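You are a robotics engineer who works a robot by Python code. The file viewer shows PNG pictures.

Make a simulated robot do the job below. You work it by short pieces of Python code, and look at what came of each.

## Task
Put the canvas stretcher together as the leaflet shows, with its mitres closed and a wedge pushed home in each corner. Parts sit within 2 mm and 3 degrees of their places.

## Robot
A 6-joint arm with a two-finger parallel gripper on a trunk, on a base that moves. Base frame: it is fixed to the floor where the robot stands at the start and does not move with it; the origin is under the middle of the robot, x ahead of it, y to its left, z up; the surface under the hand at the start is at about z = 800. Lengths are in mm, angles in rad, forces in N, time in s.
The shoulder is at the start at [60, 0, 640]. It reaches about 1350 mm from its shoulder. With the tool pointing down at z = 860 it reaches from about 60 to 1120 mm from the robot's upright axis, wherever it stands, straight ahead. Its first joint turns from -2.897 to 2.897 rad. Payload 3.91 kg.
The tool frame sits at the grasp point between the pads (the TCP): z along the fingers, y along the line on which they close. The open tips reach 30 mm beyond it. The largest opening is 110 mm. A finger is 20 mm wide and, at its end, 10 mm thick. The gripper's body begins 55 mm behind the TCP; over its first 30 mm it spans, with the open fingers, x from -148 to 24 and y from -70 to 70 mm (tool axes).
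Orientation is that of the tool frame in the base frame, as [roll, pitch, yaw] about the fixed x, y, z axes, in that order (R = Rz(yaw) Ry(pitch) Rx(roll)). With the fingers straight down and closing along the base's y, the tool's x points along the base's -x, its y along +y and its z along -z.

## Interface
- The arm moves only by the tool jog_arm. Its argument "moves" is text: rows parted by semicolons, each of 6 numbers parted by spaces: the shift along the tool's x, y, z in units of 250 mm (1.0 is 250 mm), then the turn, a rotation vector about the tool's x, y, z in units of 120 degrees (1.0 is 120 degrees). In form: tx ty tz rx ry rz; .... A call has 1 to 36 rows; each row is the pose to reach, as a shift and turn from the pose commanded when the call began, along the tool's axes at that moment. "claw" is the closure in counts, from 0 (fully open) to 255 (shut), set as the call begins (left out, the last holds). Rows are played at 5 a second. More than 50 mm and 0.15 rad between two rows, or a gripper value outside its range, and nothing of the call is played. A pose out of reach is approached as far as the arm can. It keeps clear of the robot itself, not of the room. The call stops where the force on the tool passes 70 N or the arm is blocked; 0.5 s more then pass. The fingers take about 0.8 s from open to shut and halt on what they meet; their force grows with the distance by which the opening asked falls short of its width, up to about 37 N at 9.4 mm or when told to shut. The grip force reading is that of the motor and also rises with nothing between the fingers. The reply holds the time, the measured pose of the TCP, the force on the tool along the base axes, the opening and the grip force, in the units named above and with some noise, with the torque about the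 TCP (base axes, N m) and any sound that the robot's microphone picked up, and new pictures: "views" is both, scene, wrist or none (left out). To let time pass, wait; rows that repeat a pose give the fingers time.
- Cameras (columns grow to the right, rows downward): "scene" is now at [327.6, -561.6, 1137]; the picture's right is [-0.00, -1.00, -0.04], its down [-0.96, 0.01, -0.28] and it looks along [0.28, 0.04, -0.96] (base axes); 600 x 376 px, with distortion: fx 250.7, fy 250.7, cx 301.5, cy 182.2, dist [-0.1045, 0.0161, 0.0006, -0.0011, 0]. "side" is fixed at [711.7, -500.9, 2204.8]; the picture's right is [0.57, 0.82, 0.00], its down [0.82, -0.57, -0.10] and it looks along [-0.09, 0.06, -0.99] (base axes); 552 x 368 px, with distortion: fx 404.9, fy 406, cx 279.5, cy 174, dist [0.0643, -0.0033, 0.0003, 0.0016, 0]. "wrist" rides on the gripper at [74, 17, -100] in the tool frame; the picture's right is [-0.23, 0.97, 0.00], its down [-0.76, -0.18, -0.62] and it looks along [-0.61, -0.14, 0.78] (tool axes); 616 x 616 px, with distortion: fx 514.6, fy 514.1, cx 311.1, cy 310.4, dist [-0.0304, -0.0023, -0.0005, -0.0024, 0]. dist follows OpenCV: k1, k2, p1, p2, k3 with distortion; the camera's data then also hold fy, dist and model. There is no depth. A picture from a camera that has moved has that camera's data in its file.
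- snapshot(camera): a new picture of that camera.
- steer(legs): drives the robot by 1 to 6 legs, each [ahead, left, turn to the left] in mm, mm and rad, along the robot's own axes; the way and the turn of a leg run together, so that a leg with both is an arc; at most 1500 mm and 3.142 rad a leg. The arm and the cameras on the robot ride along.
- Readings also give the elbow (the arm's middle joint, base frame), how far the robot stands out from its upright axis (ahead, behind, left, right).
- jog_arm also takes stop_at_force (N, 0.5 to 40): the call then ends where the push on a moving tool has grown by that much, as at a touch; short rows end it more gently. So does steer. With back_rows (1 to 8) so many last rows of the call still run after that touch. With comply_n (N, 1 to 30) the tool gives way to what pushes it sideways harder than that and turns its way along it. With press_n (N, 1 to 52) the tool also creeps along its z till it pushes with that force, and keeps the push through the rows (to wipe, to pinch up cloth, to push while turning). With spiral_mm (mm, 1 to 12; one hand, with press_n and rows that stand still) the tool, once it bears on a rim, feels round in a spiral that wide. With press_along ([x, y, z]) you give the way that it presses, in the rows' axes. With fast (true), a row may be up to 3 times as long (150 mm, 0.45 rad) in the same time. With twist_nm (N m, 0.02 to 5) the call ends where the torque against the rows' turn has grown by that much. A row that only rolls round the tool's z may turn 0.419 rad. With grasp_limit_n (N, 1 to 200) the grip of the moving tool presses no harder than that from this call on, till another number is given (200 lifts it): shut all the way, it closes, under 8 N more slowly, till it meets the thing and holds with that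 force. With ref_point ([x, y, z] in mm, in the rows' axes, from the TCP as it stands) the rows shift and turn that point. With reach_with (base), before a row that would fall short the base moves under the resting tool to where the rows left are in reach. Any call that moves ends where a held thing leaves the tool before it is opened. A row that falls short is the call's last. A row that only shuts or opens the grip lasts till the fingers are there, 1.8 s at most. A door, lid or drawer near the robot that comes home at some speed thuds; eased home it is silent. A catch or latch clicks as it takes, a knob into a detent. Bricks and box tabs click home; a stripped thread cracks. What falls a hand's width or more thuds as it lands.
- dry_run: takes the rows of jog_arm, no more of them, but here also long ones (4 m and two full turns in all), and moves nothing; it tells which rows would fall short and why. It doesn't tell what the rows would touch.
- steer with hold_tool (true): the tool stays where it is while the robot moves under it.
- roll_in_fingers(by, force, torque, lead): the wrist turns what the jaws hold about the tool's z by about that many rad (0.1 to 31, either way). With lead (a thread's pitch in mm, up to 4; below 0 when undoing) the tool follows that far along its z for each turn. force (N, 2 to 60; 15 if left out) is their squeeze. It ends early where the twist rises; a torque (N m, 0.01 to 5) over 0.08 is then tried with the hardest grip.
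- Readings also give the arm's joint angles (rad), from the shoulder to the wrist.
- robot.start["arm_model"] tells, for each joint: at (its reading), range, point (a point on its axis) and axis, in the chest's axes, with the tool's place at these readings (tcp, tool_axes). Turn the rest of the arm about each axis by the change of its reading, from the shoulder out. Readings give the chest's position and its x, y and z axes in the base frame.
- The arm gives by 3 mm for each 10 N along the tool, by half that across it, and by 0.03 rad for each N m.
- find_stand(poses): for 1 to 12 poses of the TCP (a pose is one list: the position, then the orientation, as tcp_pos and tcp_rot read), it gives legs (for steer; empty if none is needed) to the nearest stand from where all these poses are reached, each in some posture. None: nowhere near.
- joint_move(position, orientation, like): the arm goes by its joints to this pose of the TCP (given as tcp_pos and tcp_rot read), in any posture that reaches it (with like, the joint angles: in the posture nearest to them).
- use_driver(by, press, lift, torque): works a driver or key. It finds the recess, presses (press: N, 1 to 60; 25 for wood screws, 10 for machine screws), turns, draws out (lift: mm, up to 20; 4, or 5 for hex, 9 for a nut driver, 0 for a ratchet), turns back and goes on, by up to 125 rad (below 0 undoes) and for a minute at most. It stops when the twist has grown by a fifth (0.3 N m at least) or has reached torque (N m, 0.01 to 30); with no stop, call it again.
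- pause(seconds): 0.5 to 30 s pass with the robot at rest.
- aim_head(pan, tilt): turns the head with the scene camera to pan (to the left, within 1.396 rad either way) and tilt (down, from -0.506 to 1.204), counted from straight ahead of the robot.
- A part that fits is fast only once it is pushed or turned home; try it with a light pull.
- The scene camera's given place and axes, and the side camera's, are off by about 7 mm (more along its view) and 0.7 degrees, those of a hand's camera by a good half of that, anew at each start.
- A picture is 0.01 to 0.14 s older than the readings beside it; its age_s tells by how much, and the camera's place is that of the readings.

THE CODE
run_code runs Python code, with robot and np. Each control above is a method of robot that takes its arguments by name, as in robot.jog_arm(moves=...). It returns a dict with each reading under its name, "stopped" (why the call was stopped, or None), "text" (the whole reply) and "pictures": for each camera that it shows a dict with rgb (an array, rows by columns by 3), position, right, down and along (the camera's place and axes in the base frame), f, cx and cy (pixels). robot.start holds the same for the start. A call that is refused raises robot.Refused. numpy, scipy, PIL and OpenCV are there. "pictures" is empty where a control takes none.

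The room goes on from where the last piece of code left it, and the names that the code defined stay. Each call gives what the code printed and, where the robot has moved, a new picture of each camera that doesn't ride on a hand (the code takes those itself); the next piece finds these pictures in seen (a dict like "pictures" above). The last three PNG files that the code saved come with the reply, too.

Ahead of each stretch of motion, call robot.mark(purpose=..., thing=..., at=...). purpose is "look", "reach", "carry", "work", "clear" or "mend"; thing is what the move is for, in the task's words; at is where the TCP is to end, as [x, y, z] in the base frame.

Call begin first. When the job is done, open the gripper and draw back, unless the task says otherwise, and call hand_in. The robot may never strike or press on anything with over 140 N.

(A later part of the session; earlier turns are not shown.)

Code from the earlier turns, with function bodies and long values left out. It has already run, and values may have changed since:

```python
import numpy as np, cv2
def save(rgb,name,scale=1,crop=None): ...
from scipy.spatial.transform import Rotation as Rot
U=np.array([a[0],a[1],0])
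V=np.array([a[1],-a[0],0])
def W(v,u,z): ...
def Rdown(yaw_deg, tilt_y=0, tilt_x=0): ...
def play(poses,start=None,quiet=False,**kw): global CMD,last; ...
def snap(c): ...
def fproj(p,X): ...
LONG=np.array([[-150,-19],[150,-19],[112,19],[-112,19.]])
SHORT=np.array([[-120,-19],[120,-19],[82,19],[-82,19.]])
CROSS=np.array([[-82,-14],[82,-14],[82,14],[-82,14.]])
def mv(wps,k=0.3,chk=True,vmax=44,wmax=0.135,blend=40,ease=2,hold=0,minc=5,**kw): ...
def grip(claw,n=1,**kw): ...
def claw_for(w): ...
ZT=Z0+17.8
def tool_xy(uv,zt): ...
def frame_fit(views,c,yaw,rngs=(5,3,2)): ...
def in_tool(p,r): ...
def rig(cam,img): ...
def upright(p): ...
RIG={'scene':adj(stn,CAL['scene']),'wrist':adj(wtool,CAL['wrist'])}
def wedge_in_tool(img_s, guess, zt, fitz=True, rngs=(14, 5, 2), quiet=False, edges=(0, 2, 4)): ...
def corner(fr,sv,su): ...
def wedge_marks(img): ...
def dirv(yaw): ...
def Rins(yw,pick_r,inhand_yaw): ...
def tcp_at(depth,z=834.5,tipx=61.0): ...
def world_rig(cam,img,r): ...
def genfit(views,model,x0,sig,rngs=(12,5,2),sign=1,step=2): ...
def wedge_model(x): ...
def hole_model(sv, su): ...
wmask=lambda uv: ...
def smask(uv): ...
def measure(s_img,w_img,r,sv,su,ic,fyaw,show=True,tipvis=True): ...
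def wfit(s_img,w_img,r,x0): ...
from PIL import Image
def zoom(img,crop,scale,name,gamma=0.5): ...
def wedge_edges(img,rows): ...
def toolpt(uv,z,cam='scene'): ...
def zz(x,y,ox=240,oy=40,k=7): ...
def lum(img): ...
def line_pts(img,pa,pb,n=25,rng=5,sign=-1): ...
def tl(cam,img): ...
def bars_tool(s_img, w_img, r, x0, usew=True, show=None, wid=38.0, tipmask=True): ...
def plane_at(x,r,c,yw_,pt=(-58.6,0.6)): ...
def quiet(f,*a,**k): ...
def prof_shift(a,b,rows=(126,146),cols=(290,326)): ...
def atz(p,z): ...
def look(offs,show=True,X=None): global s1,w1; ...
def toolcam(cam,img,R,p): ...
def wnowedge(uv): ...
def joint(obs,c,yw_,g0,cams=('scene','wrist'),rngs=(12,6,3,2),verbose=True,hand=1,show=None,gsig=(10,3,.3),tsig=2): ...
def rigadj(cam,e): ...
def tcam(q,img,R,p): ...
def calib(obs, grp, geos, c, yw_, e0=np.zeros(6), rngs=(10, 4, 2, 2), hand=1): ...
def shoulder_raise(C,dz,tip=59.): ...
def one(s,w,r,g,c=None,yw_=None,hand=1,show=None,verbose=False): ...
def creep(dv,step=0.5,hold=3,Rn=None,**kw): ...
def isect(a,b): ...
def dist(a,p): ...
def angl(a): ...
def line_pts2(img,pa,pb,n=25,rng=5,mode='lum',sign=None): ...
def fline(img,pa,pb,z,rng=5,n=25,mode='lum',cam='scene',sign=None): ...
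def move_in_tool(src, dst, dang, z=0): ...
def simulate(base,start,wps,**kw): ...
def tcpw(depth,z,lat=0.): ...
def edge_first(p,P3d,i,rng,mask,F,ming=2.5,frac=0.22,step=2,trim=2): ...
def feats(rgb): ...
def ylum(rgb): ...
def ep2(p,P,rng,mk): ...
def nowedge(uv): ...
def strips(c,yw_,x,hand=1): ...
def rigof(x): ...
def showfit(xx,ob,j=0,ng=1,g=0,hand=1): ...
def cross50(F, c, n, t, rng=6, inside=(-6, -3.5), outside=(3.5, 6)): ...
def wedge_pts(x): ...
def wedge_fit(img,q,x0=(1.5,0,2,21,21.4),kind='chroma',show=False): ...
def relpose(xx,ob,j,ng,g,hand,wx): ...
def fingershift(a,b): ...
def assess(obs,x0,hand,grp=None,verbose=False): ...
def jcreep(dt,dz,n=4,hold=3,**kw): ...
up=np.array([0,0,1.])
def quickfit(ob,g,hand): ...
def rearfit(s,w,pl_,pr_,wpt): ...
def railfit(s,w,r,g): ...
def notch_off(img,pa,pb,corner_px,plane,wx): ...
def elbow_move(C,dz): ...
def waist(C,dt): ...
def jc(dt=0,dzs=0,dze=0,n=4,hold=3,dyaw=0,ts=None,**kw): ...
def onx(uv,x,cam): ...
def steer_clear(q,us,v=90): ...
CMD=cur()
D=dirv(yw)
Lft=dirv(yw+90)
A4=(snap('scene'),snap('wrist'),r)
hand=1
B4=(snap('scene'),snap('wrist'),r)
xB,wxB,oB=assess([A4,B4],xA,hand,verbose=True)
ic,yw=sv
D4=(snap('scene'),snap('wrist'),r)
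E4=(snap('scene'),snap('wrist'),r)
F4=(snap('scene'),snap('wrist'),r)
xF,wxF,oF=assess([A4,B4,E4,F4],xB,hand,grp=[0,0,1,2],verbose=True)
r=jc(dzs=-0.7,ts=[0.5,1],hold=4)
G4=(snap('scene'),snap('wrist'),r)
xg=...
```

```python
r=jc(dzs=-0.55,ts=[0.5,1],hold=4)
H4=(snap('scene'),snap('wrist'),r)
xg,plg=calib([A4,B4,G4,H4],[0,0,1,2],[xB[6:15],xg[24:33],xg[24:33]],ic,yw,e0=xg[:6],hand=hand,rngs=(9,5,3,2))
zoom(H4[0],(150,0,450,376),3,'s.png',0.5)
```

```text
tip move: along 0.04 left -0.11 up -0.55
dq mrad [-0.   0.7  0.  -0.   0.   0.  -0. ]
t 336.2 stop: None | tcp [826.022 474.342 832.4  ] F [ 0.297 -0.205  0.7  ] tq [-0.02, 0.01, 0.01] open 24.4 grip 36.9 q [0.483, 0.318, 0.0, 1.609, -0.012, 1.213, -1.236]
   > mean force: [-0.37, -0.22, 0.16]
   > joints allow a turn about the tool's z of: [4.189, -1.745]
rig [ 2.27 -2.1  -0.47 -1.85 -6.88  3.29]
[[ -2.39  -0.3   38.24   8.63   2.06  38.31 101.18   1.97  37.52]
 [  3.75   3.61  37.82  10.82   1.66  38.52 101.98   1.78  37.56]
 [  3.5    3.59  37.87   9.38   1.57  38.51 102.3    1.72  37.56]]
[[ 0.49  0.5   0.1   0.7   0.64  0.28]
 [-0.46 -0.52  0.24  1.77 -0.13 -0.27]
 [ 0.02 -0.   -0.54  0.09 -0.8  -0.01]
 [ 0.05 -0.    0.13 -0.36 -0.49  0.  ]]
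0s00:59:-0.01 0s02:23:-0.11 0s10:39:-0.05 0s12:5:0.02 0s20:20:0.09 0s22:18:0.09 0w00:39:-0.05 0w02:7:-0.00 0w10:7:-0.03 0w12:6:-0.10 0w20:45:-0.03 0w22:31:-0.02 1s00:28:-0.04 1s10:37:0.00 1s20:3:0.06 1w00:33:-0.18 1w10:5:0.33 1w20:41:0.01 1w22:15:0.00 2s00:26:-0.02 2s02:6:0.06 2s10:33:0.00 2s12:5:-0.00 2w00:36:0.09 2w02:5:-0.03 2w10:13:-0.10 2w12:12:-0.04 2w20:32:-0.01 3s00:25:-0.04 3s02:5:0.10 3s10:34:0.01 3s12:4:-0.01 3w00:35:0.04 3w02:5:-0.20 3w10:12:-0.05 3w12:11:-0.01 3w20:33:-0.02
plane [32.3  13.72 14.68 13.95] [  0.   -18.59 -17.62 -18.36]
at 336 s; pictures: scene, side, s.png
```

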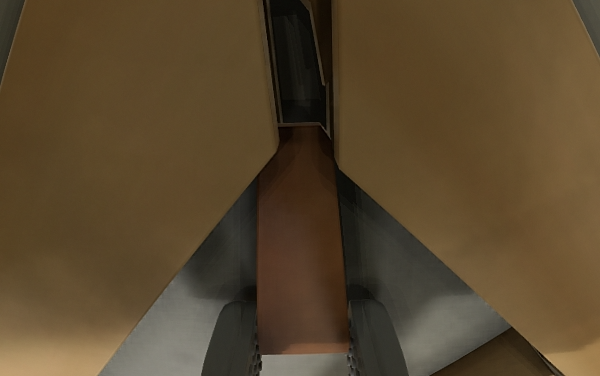

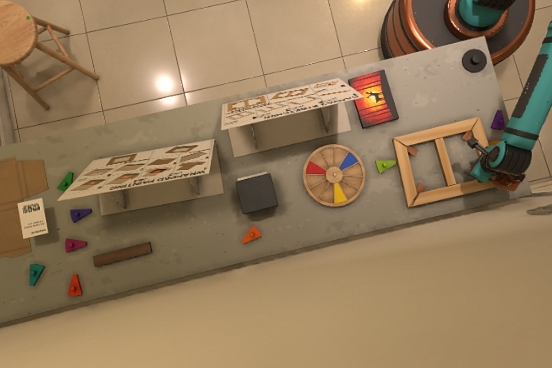

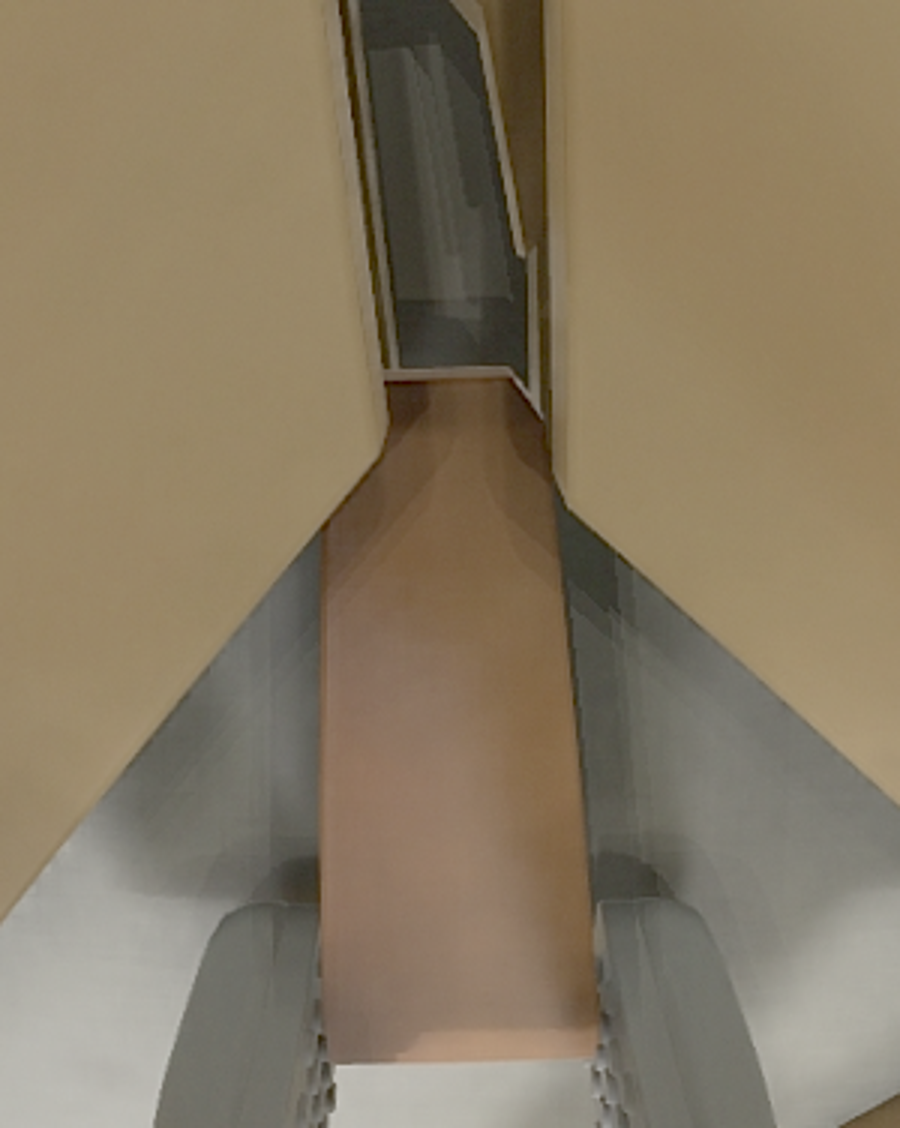

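```python
robot.mark(purpose='work',thing='wedge (rear-left corner)',at=[float(a) for a in CMD[0]+D*11])
r=jc(dt=11,dyaw=0,ts=[0.1,0.3,0.55,0.8,0.95,1],hold=2)
I4=(snap('scene'),snap('wrist'),r)
zoom(I4[0],(150,0,450,376),3,'s.png',0.5); save(I4[1]['rgb'],'w.png',1.3)
```

```text
tip move: along 10.20 left 4.11 up -0.00
dq mrad [-14.1  -0.    0.    0.    0.   -0.   -0.1]
t 337.9 stop: None | tcp [832.434 484.745 832.3  ] F [ 0.09 -1.04  1.  ] tq [0.02, 0.01, 0.01] open 24.4 grip 37.2 q [0.469, 0.319, 0.0, 1.607, -0.01, 1.215, -1.241]
   > mean force: [-0.7, 0.04, 0.83]
   > joints allow a turn about the tool's z of: [4.189, -1.745]
at 338 s; pictures: scene, side, s.png, w.png
```

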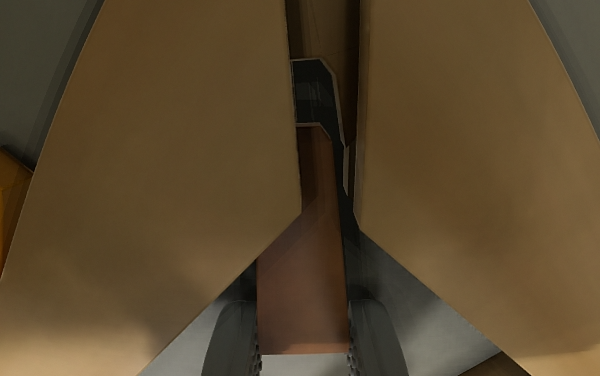

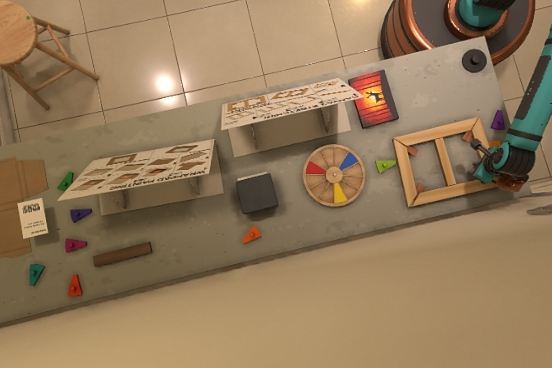

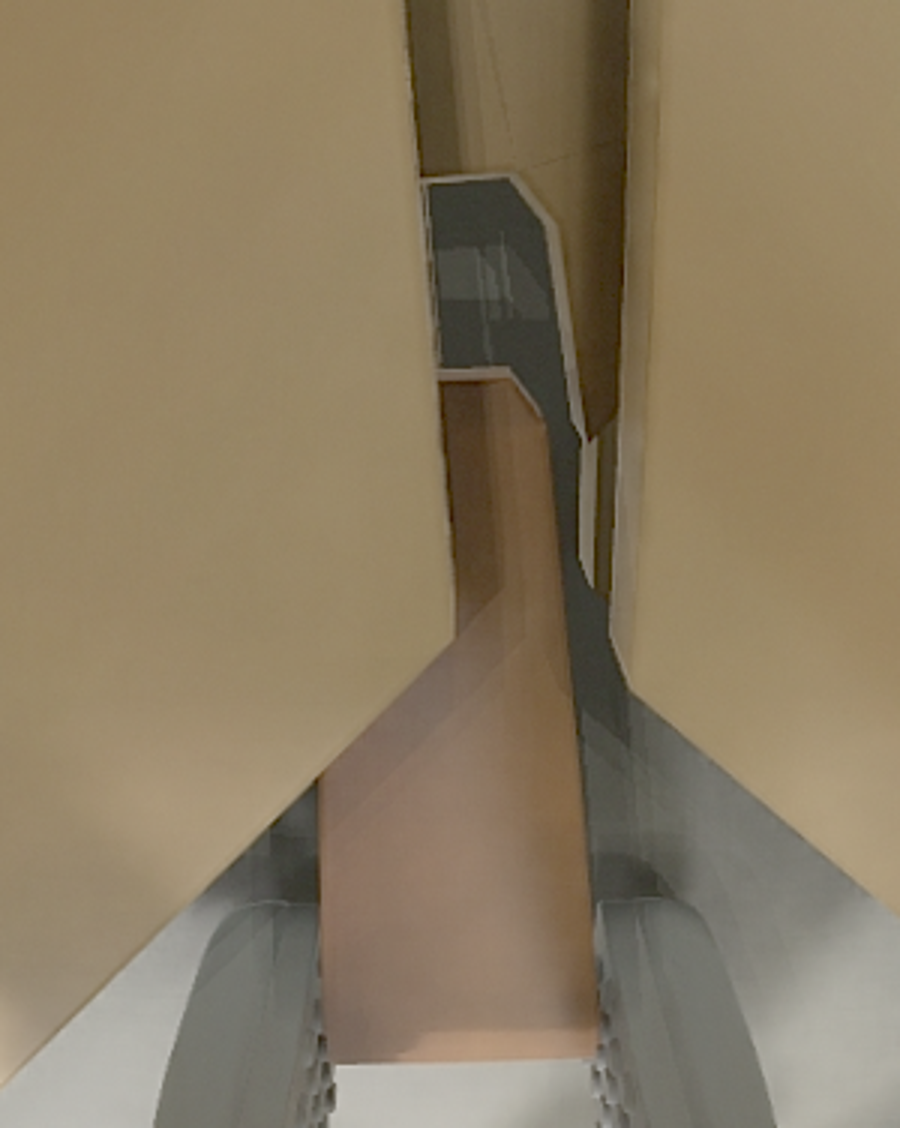

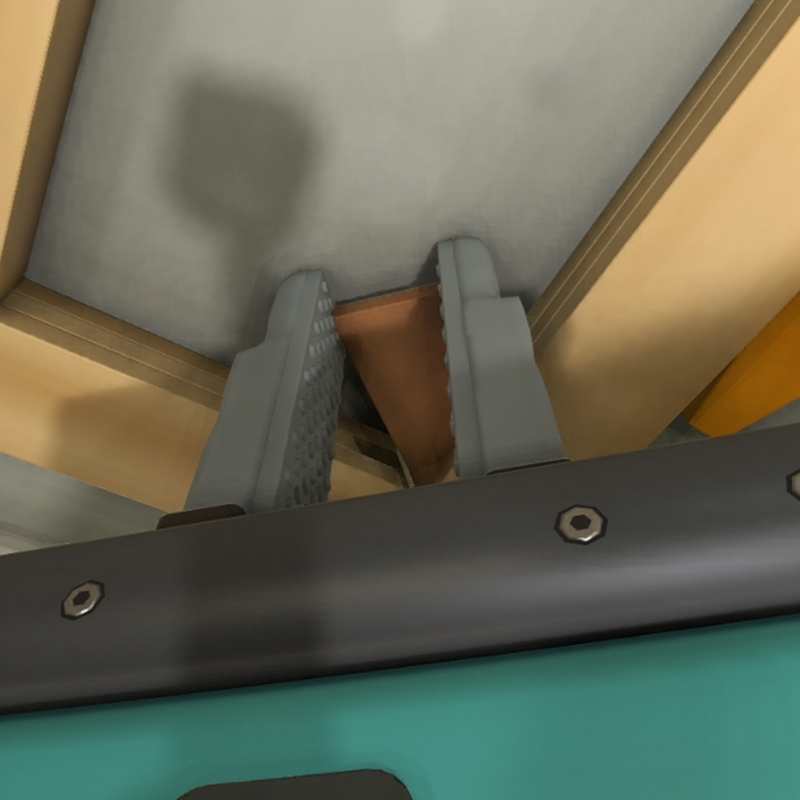

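```python
dv=D*3.0-Lft*4.5
robot.mark(purpose='work',thing='wedge (rear-left corner)',at=[float(a) for a in CMD[0]+dv])
r=creep(dv,step=1.0,hold=3)
J4=(snap('scene'),snap('wrist'),r)
zoom(J4[0],(150,0,450,376),3,'s.png',0.5); save(J4[1]['rgb'],'w.png',1.3)
```

```text
t 339.8 stop: None | tcp [837.408 483.601 833.2  ] F [-0.707 -0.388  0.2  ] tq [-0.01, -0.0, -0.01] open 24.4 grip 36.9 q [0.468, 0.326, 0.0, 1.597, -0.012, 1.218, -1.239]
   > mean force: [-0.11, 0.42, -0.09]
   > joints allow a turn about the tool's z of: [4.189, -1.745]
at 340 s; pictures: scene, side, s.png, w.png
```

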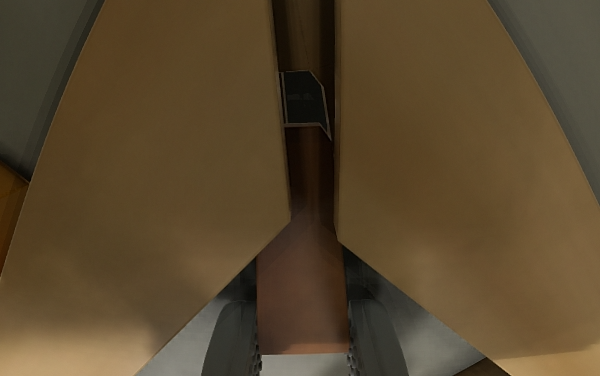

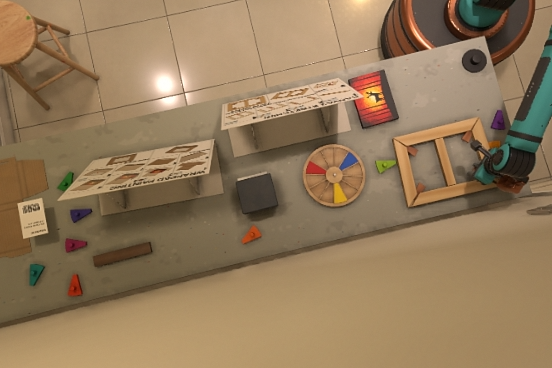

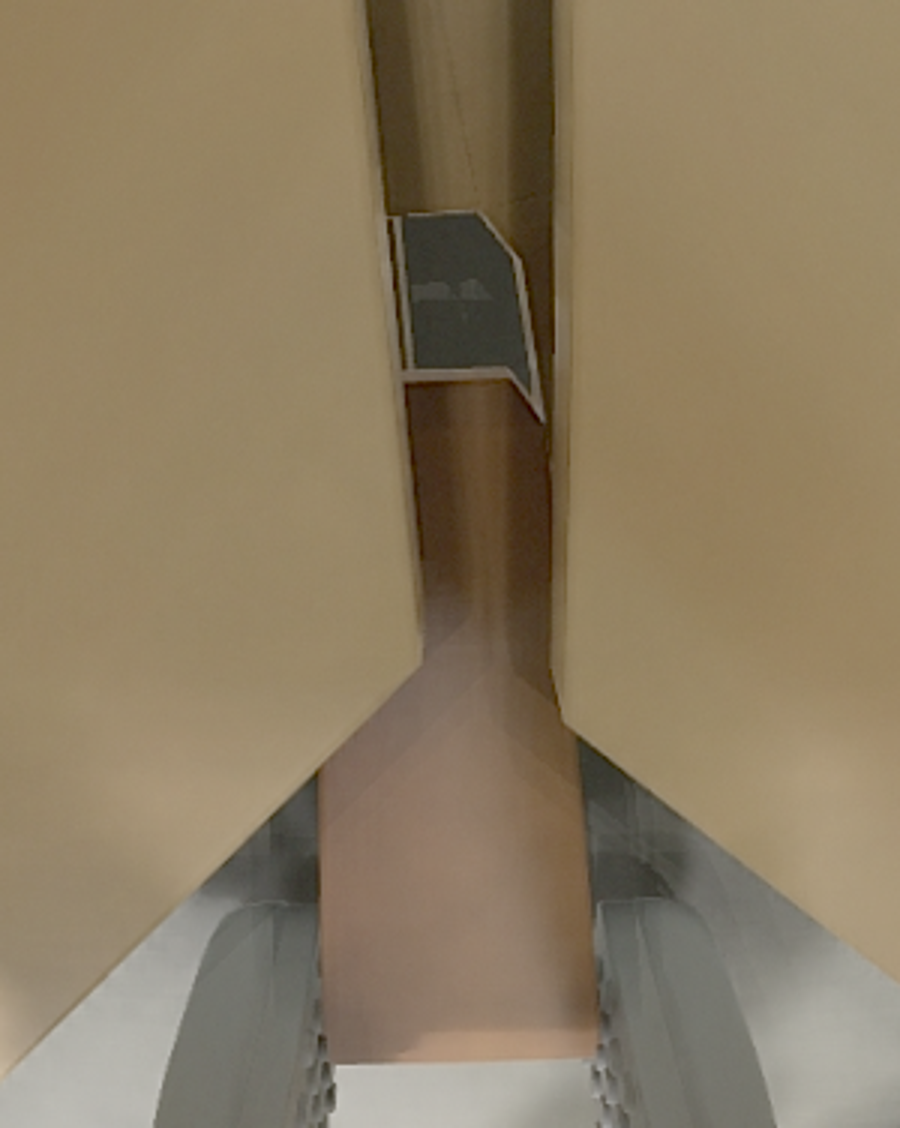

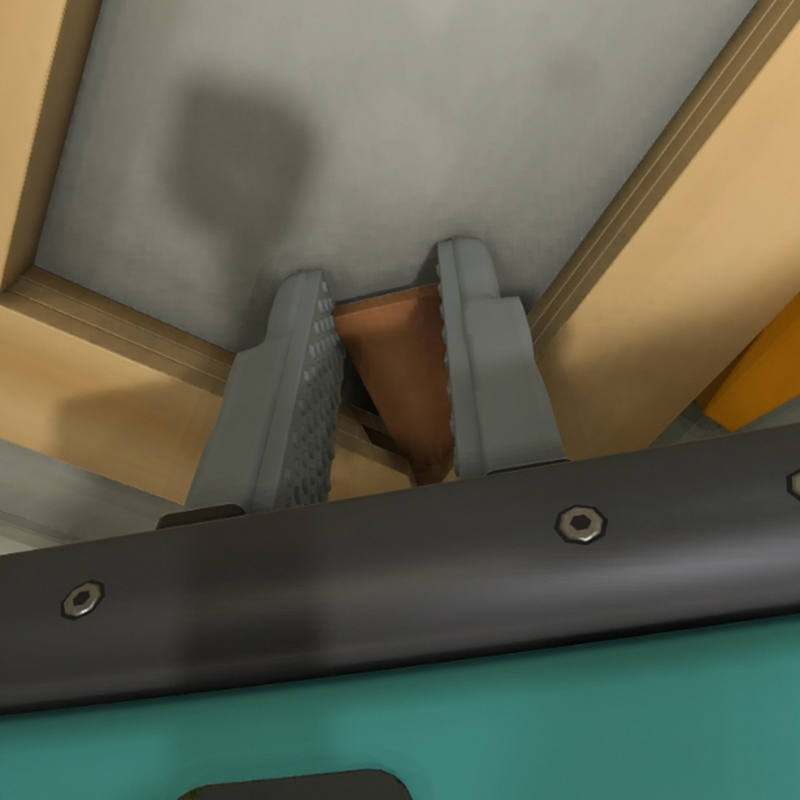

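```python
dv=D*4.5-Lft*3.6
robot.mark(purpose='work',thing='wedge (rear-left corner)',at=[float(a) for a in CMD[0]+dv])
r=creep(dv,step=1.2,hold=3)
K4=(snap('scene'),snap('wrist'),r)
zoom(K4[0],(150,0,450,376),3,'s.png',0.5); save(K4[1]['rgb'],'w.png',1.3)
```

```text
t 341.5 stop: None | tcp [842.698 482.475 832.7  ] F [-0.334  0.298 -0.1  ] tq [-0.01, 0.01, -0.01] open 24.4 grip 37.0 q [0.464, 0.335, 0.0, 1.583, -0.012, 1.223, -1.234]
   > mean force: [0.02, -0.04, -0.53]
   > joints allow a turn about the tool's z of: [4.189, -1.745]
at 342 s; pictures: scene, side, s.png, w.png
```

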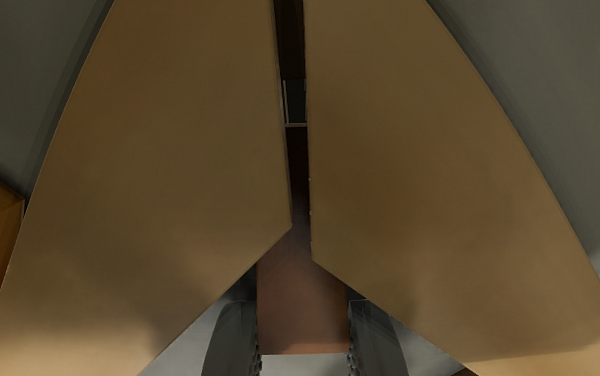

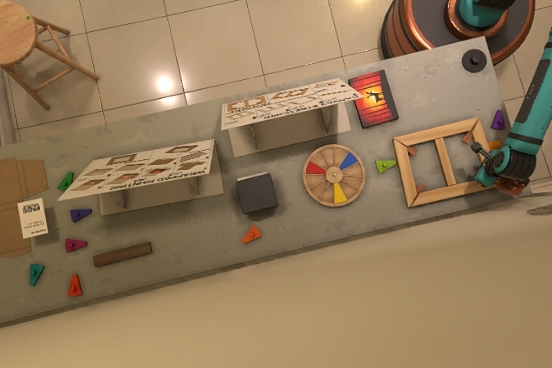

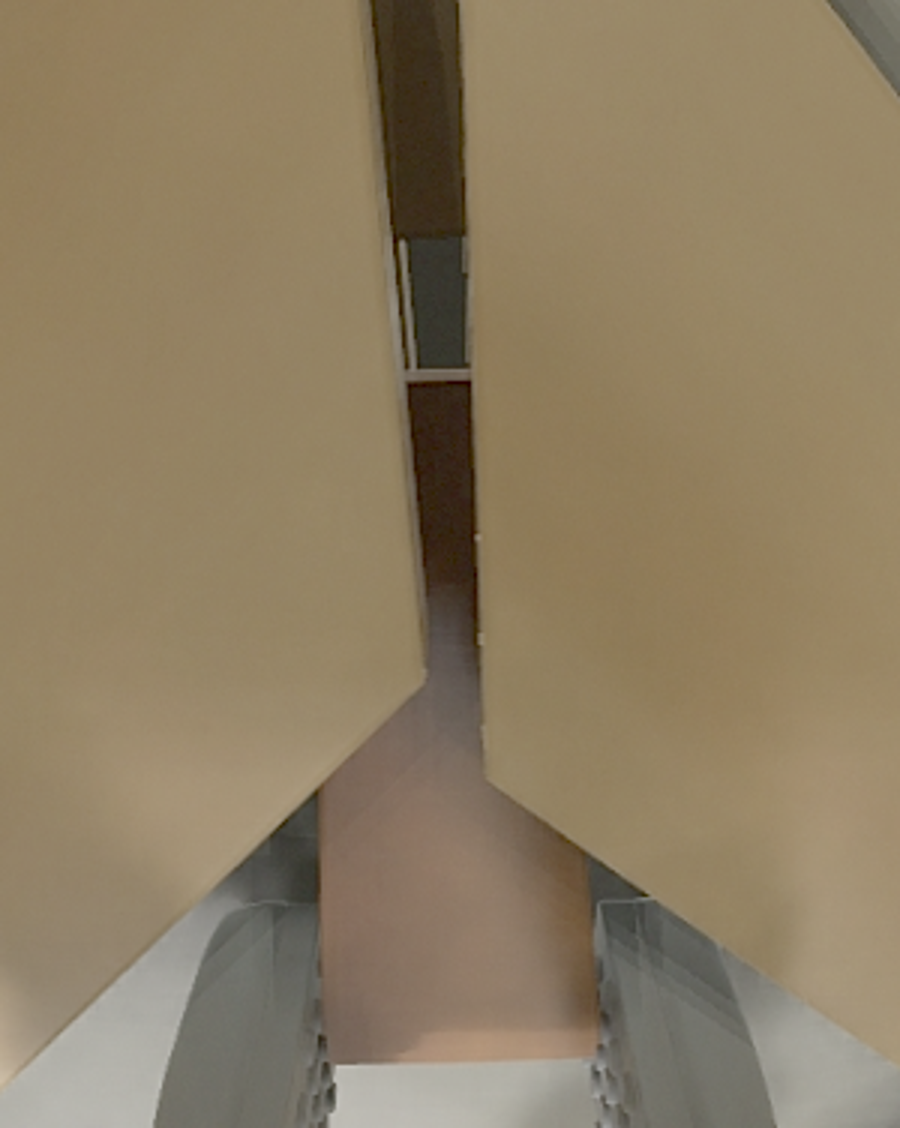

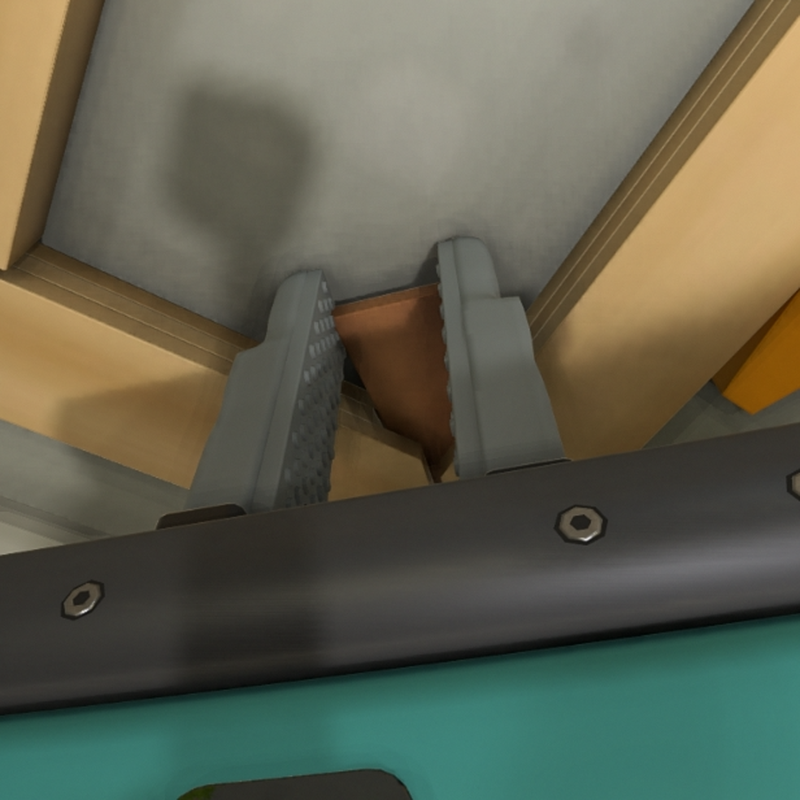

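```python
p0,R0=CMD; ax=-R0[:,0].copy(); ax[2]=0; ax/=np.linalg.norm(ax)
robot.mark(purpose='work',thing='wedge (rear-left corner)',at=[float(a) for a in p0-ax*17.5])
ps=[(p0-ax*17.5*t+up*0.4*t,R0@Rot.from_euler('z',-2.0*max(0,(t-0.5)*2),degrees=True).as_matrix()) for t in (0,0,0.15,0.55,0.9,1)]
r=play(ps,start=CMD,claw=claw_for(29.5))
r=grip(claw_for(12),n=1)
L4=(snap('scene'),snap('wrist'),r)
zoom(L4[0],(150,0,450,376),3,'s.png',0.5); save(L4[1]['rgb'],'w.png',1.3)
```

```text
t 343.3 stop: None | tcp [831.256 473.086 832.4  ] F [0.799 0.425 0.1  ] tq [-0.01, -0.0, 0.02] open 29.4 grip 0.2 q [0.485, 0.326, 0.0, 1.593, -0.01, 1.223, -1.293]
   > joints allow a turn about the tool's z of: [4.189, -1.571]
t 344.0 stop: None | tcp [831.163 473.049 832.7  ] F [ 0.131  0.483 -0.1  ] tq [0.02, 0.04, 0.03] open 12.4 grip 0.0 q [0.485, 0.325, 0.0, 1.597, -0.012, 1.216, -1.293]
   > mean force: [-0.36, -0.24, -0.15]
   > joints allow a turn about the tool's z of: [4.189, -1.571]
at 344 s; pictures: scene, side, s.png, w.png
```

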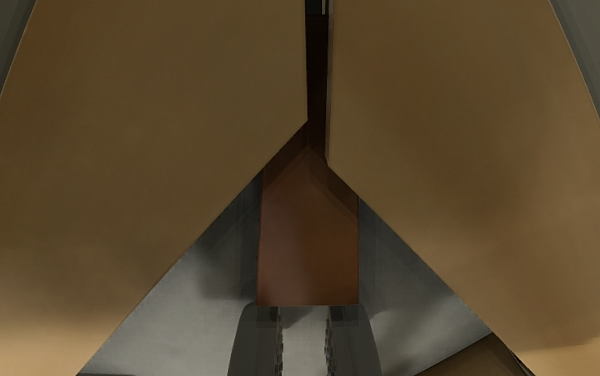

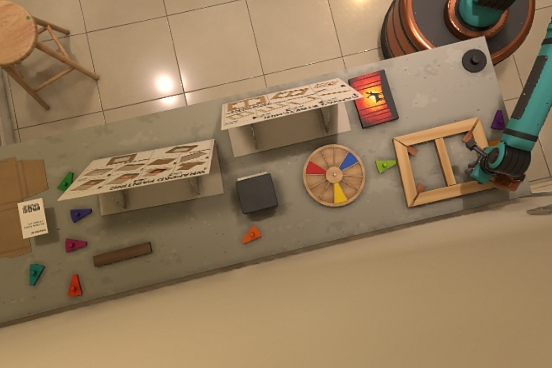

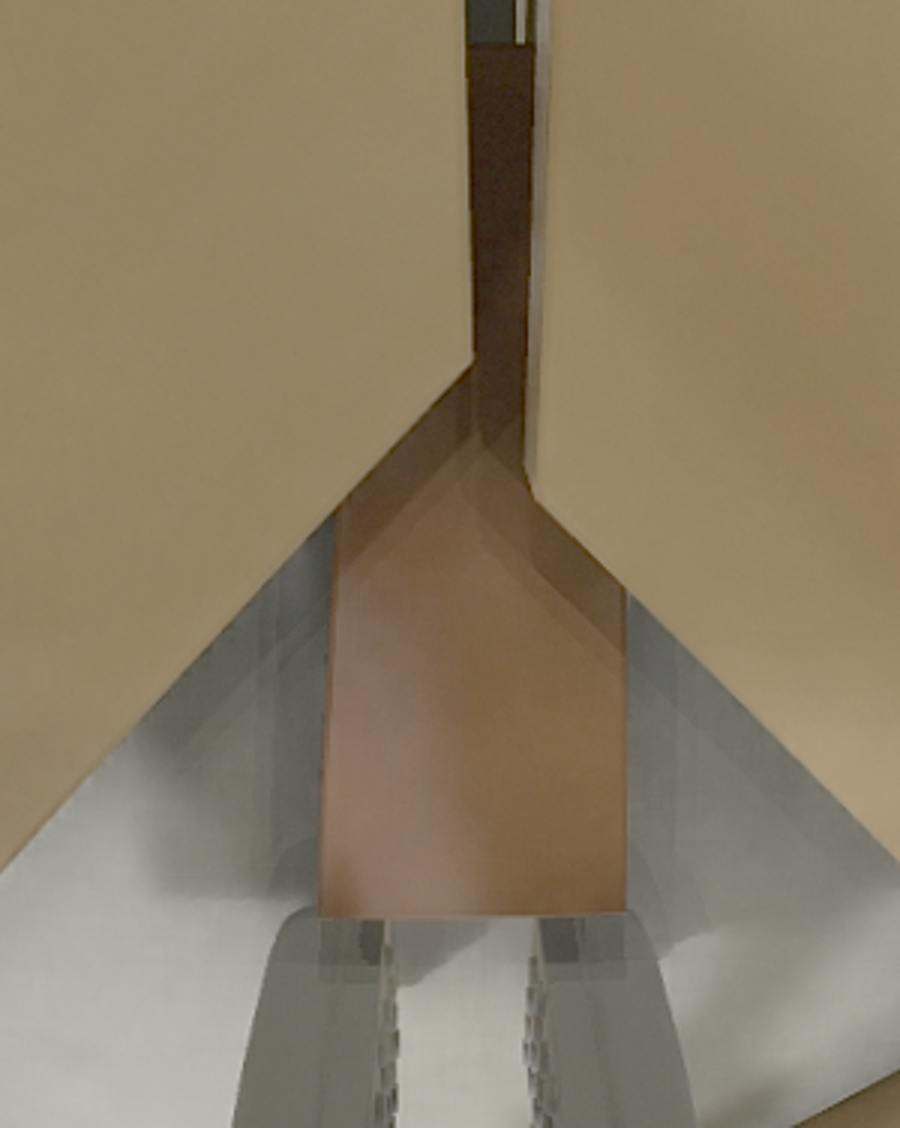

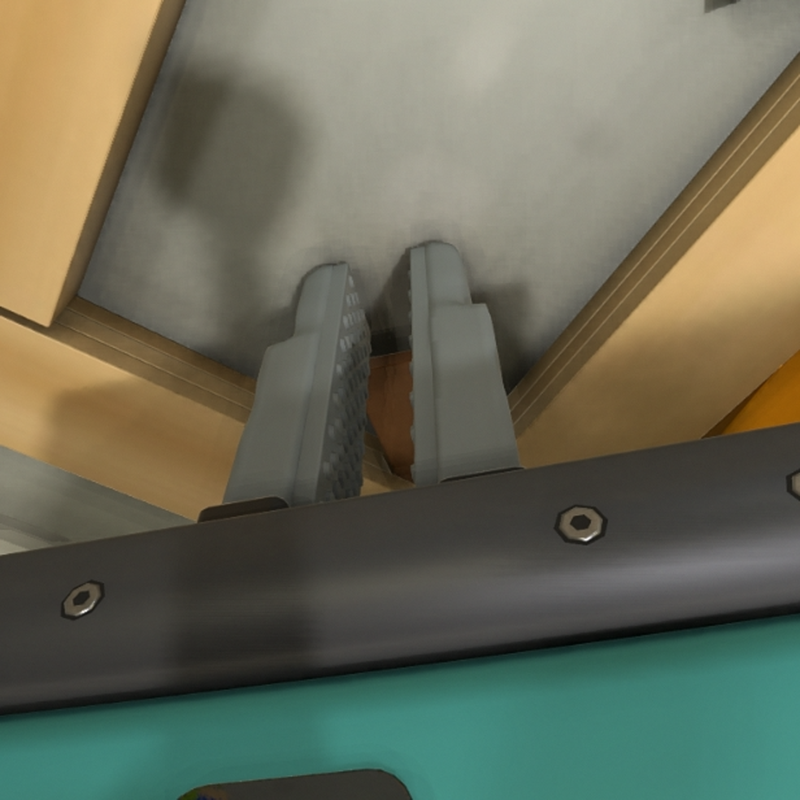

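```python
RIG['scene']=rigof(xg)
print('corners',toolpt([(308,120),(329.5,166.5)],14.8)[:,:2])
print('tip',toolpt([(316,14.7)],21.5)[:,:2])
for z in (21.5,22.5,23.5): print(z,toolpt([(256.7,305),(359,303.7)],z)[:,:2].tolist())
print('K4 notch bottom',toolpt([(294,79.5),(296,126.5)],20.7)[:,:2],'corner',toolpt([(292,227)],14.6)[:,:2])
m=fline(L4[0],(307.8,112),(305.2,8),14.8,rng=3); print(angl(m),m[2])
```

```text
corners [[-60.693  -1.123]
 [-53.657  -4.41 ]]
tip [[-75.622  -2.55 ]]
21.5 [[-16.407175015397293, 10.90063606209602], [-16.395964773262385, -13.769821818921162]]
22.5 [[-15.245246151434309, 11.156949638034398], [-15.233774161992528, -14.089537362757623]]
23.5 [[-14.083317287471317, 11.413263213972774], [-14.071583550722671, -14.409252906594082]]
K4 notch bottom [[-66.193   0.908]
 [-58.736   0.711]] corner [[-43.035   1.548]]
178.6975638092938 0.01228506286441464
at 344 s; pictures: none, as the robot has not moved
```

```python
p0,R0=CMD; ax=-R0[:,0].copy(); ax[2]=0; ax/=np.linalg.norm(ax); lf=np.cross(up,ax)
dv=ax*12.6+lf*0.1
robot.mark(purpose='work',thing='wedge (rear-left corner)',at=[float(a) for a in p0+dv])
ps=[(p0+dv*t,R0) for t in (0.1,0.3,0.62,0.9,1)]
r=play(ps+[ps[-1]]*2,start=CMD)
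M4=(snap('scene'),snap('wrist'),r)
zoom(M4[0],(150,0,450,376),3,'s.png',0.5); save(M4[1]['rgb'],'w.png',1.3)
```

```text
t 345.5 stop: None | tcp [839.334 481.461 832.3  ] F [ 0.872 -0.299  1.   ] tq [0.0, 0.0, 0.02] open 12.4 grip 0.1 q [0.469, 0.33, 0.0, 1.592, -0.012, 1.216, -1.278]
   > mean force: [0.37, 0.11, 0.55]
   > joints allow a turn about the tool's z of: [4.189, -1.745]
at 346 s; pictures: scene, side, s.png, w.png
```

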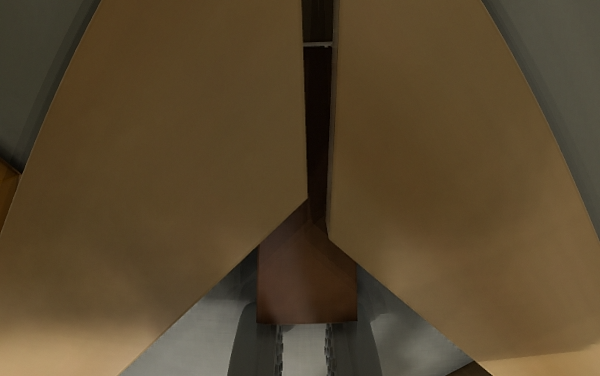

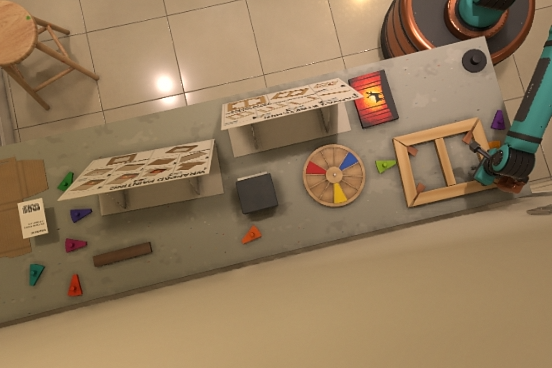

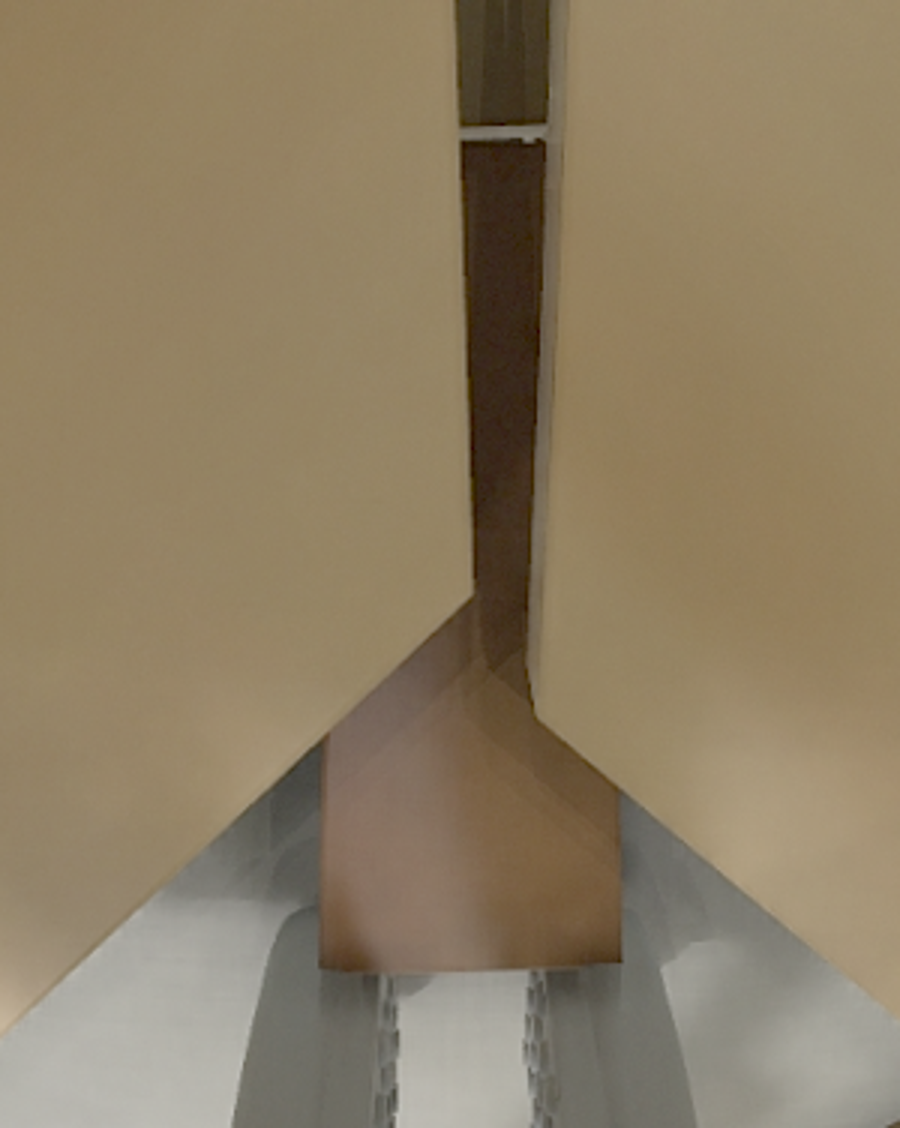

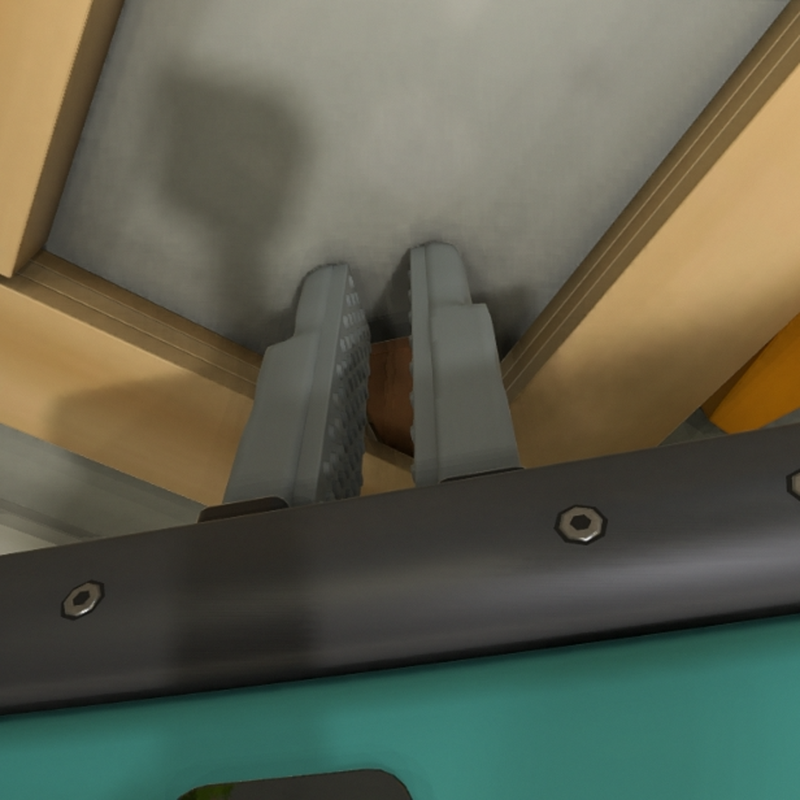

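```python
p0,R0=CMD
r=play([(p0+ax*0.6,R0),(p0+ax*1.1,R0),(p0+ax*1.1,R0)],start=CMD)
N4=(snap('scene'),None,r)
zoom(N4[0],(250,0,380,340),3,'s0.png',0.5)
p0,R0=CMD
wps=[(p0-ax*5+up*5,R0),(p0-ax*9+up*50,R0),(W(792,412,1020),Rdown(90))]
robot.mark(purpose='clear',thing='wedge (rear-left corner)',at=[float(a) for a in wps[-1][0]])
r=mv(wps,blend=25,hold=2)
OV=(snap('scene'),snap('wrist'),r)
save(OV[0]['rgb'],'s.png',2); save(OV[1]['rgb'],'w.png',1.3)
```

```text
t 346.2 stop: None | tcp [839.985 481.72  832.4  ] F [-0.316 -0.018 -0.4  ] tq [0.02, -0.02, 0.04] open 12.4 grip 0.0 q [0.468, 0.33, 0.0, 1.59, -0.012, 1.216, -1.276]
   > joints allow a turn about the tool's z of: [4.189, -1.745]
n 11 ikerr 0.0 dq 0.15 q [0.58, 0.29, 0.0, 1.31, 0.0, 1.54, -2.17] {'leaf1': (277, 'cam', 8), 'leaf2': (682, 'cam', 8), 'box': (555, 'cam', 8), 'edge': (163, 'upper', 0), 'wall': (24, 'head', 0)} elbow [ 339.063  721.1   1194.98 ]
t 348.5 stop: None | tcp [ 792.364  413.084 1018.8  ] F [ 0.019  0.223 -0.5  ] tq [0.02, 0.02, 0.0] open 12.4 grip 0.1 q [0.581, 0.286, 0.0, 1.307, 0.002, 1.543, -2.168]
   > mean force: [-0.09, -0.04, 0.31]
   > joints allow a turn about the tool's z of: [5.061, -0.698]
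   off by [ 0.364  1.084 -1.2  ] [-0.997 -2.594  2.012]
at 349 s; pictures: scene, side, s0.png, s.png, w.png
```

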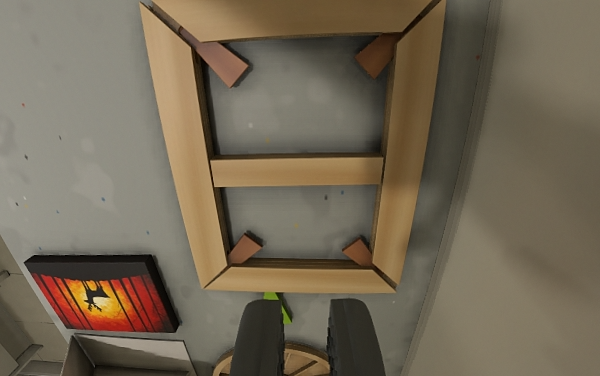

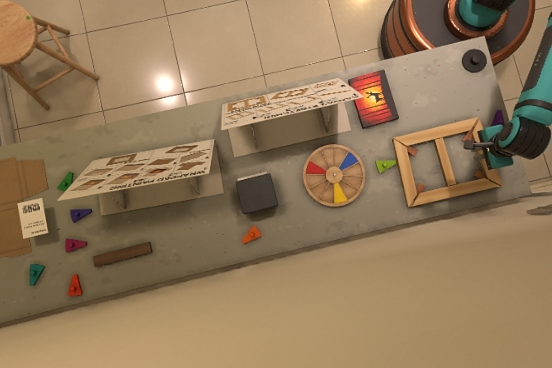

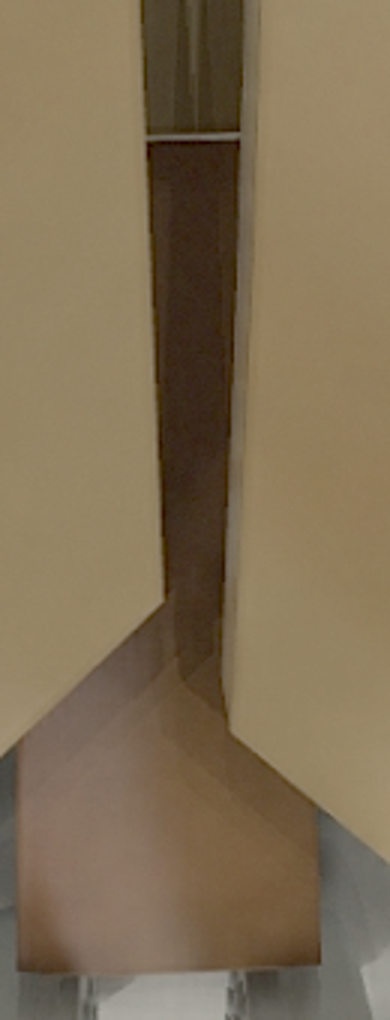

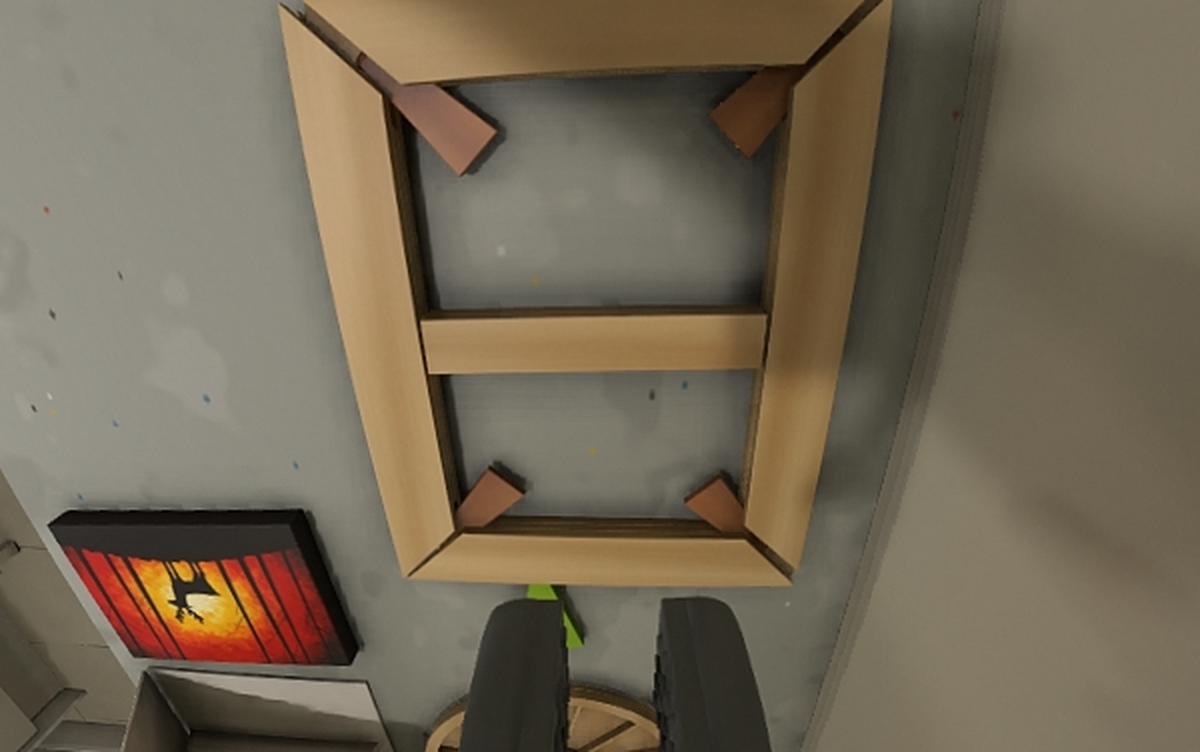

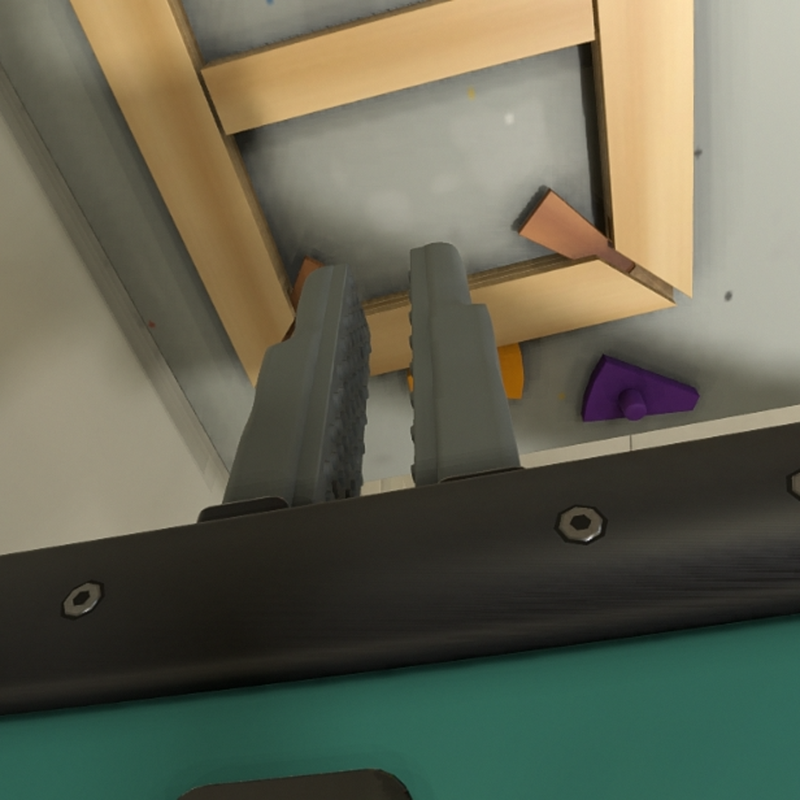

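```python
def planview(cam,z,v0=650,v1=925,u0=225,u1=570,sc=3.0):
    # picture: up = +v, left = +u
    vs=np.arange(v1,v0,-1/sc); us=np.arange(u1,u0,-1/sc); VV,UU=np.meshgrid(vs,us,indexing='ij')
    P=VV[...,None]*V+UU[...,None]*U+np.array([0,0,z])+W(0,0,0); uv=fproj(cam,P.reshape(-1,3)).reshape(VV.shape+(2,)).astype(np.float32)
    return cv2.remap(np.asarray(cam['rgb']),uv[...,0],uv[...,1],cv2.INTER_CUBIC)
So=world_rig('scene',OV[0],OV[2]); Wo=world_rig('wrist',OV[1],OV[2])
Image.fromarray(planview(So,ZT)).save('a.png'); Image.fromarray(planview(Wo,ZT)).save('b.png')
FF=frame_fit([(So,smask)],(787,396),0.7,rngs=(12,6,3,2))
FW=frame_fit([(Wo,wmask)],(787,396),0.7,rngs=(14,8,3,2)) if False else None
print(LONG,SHORT,CROSS)
```

```text
rear [891.4, 397.24] yaw 0.08 | front [686.5, 394.78] yaw 1.15 | right [788.42, 258.34] yaw -1.57 | left [785.26, 531.79] yaw 1.64 | cross [786.99, 397.32] yaw 0.49 | 
 width 273.45 depth 204.89
[[-150.  -19.]
 [ 150.  -19.]
 [ 112.   19.]
 [-112.   19.]] [[-120.  -19.]
 [ 120.  -19.]
 [  82.   19.]
 [ -82.   19.]] [[-82. -14.]
 [ 82. -14.]
 [ 82.  14.]
 [-82.  14.]]
at 349 s; pictures: a.png, b.png
```

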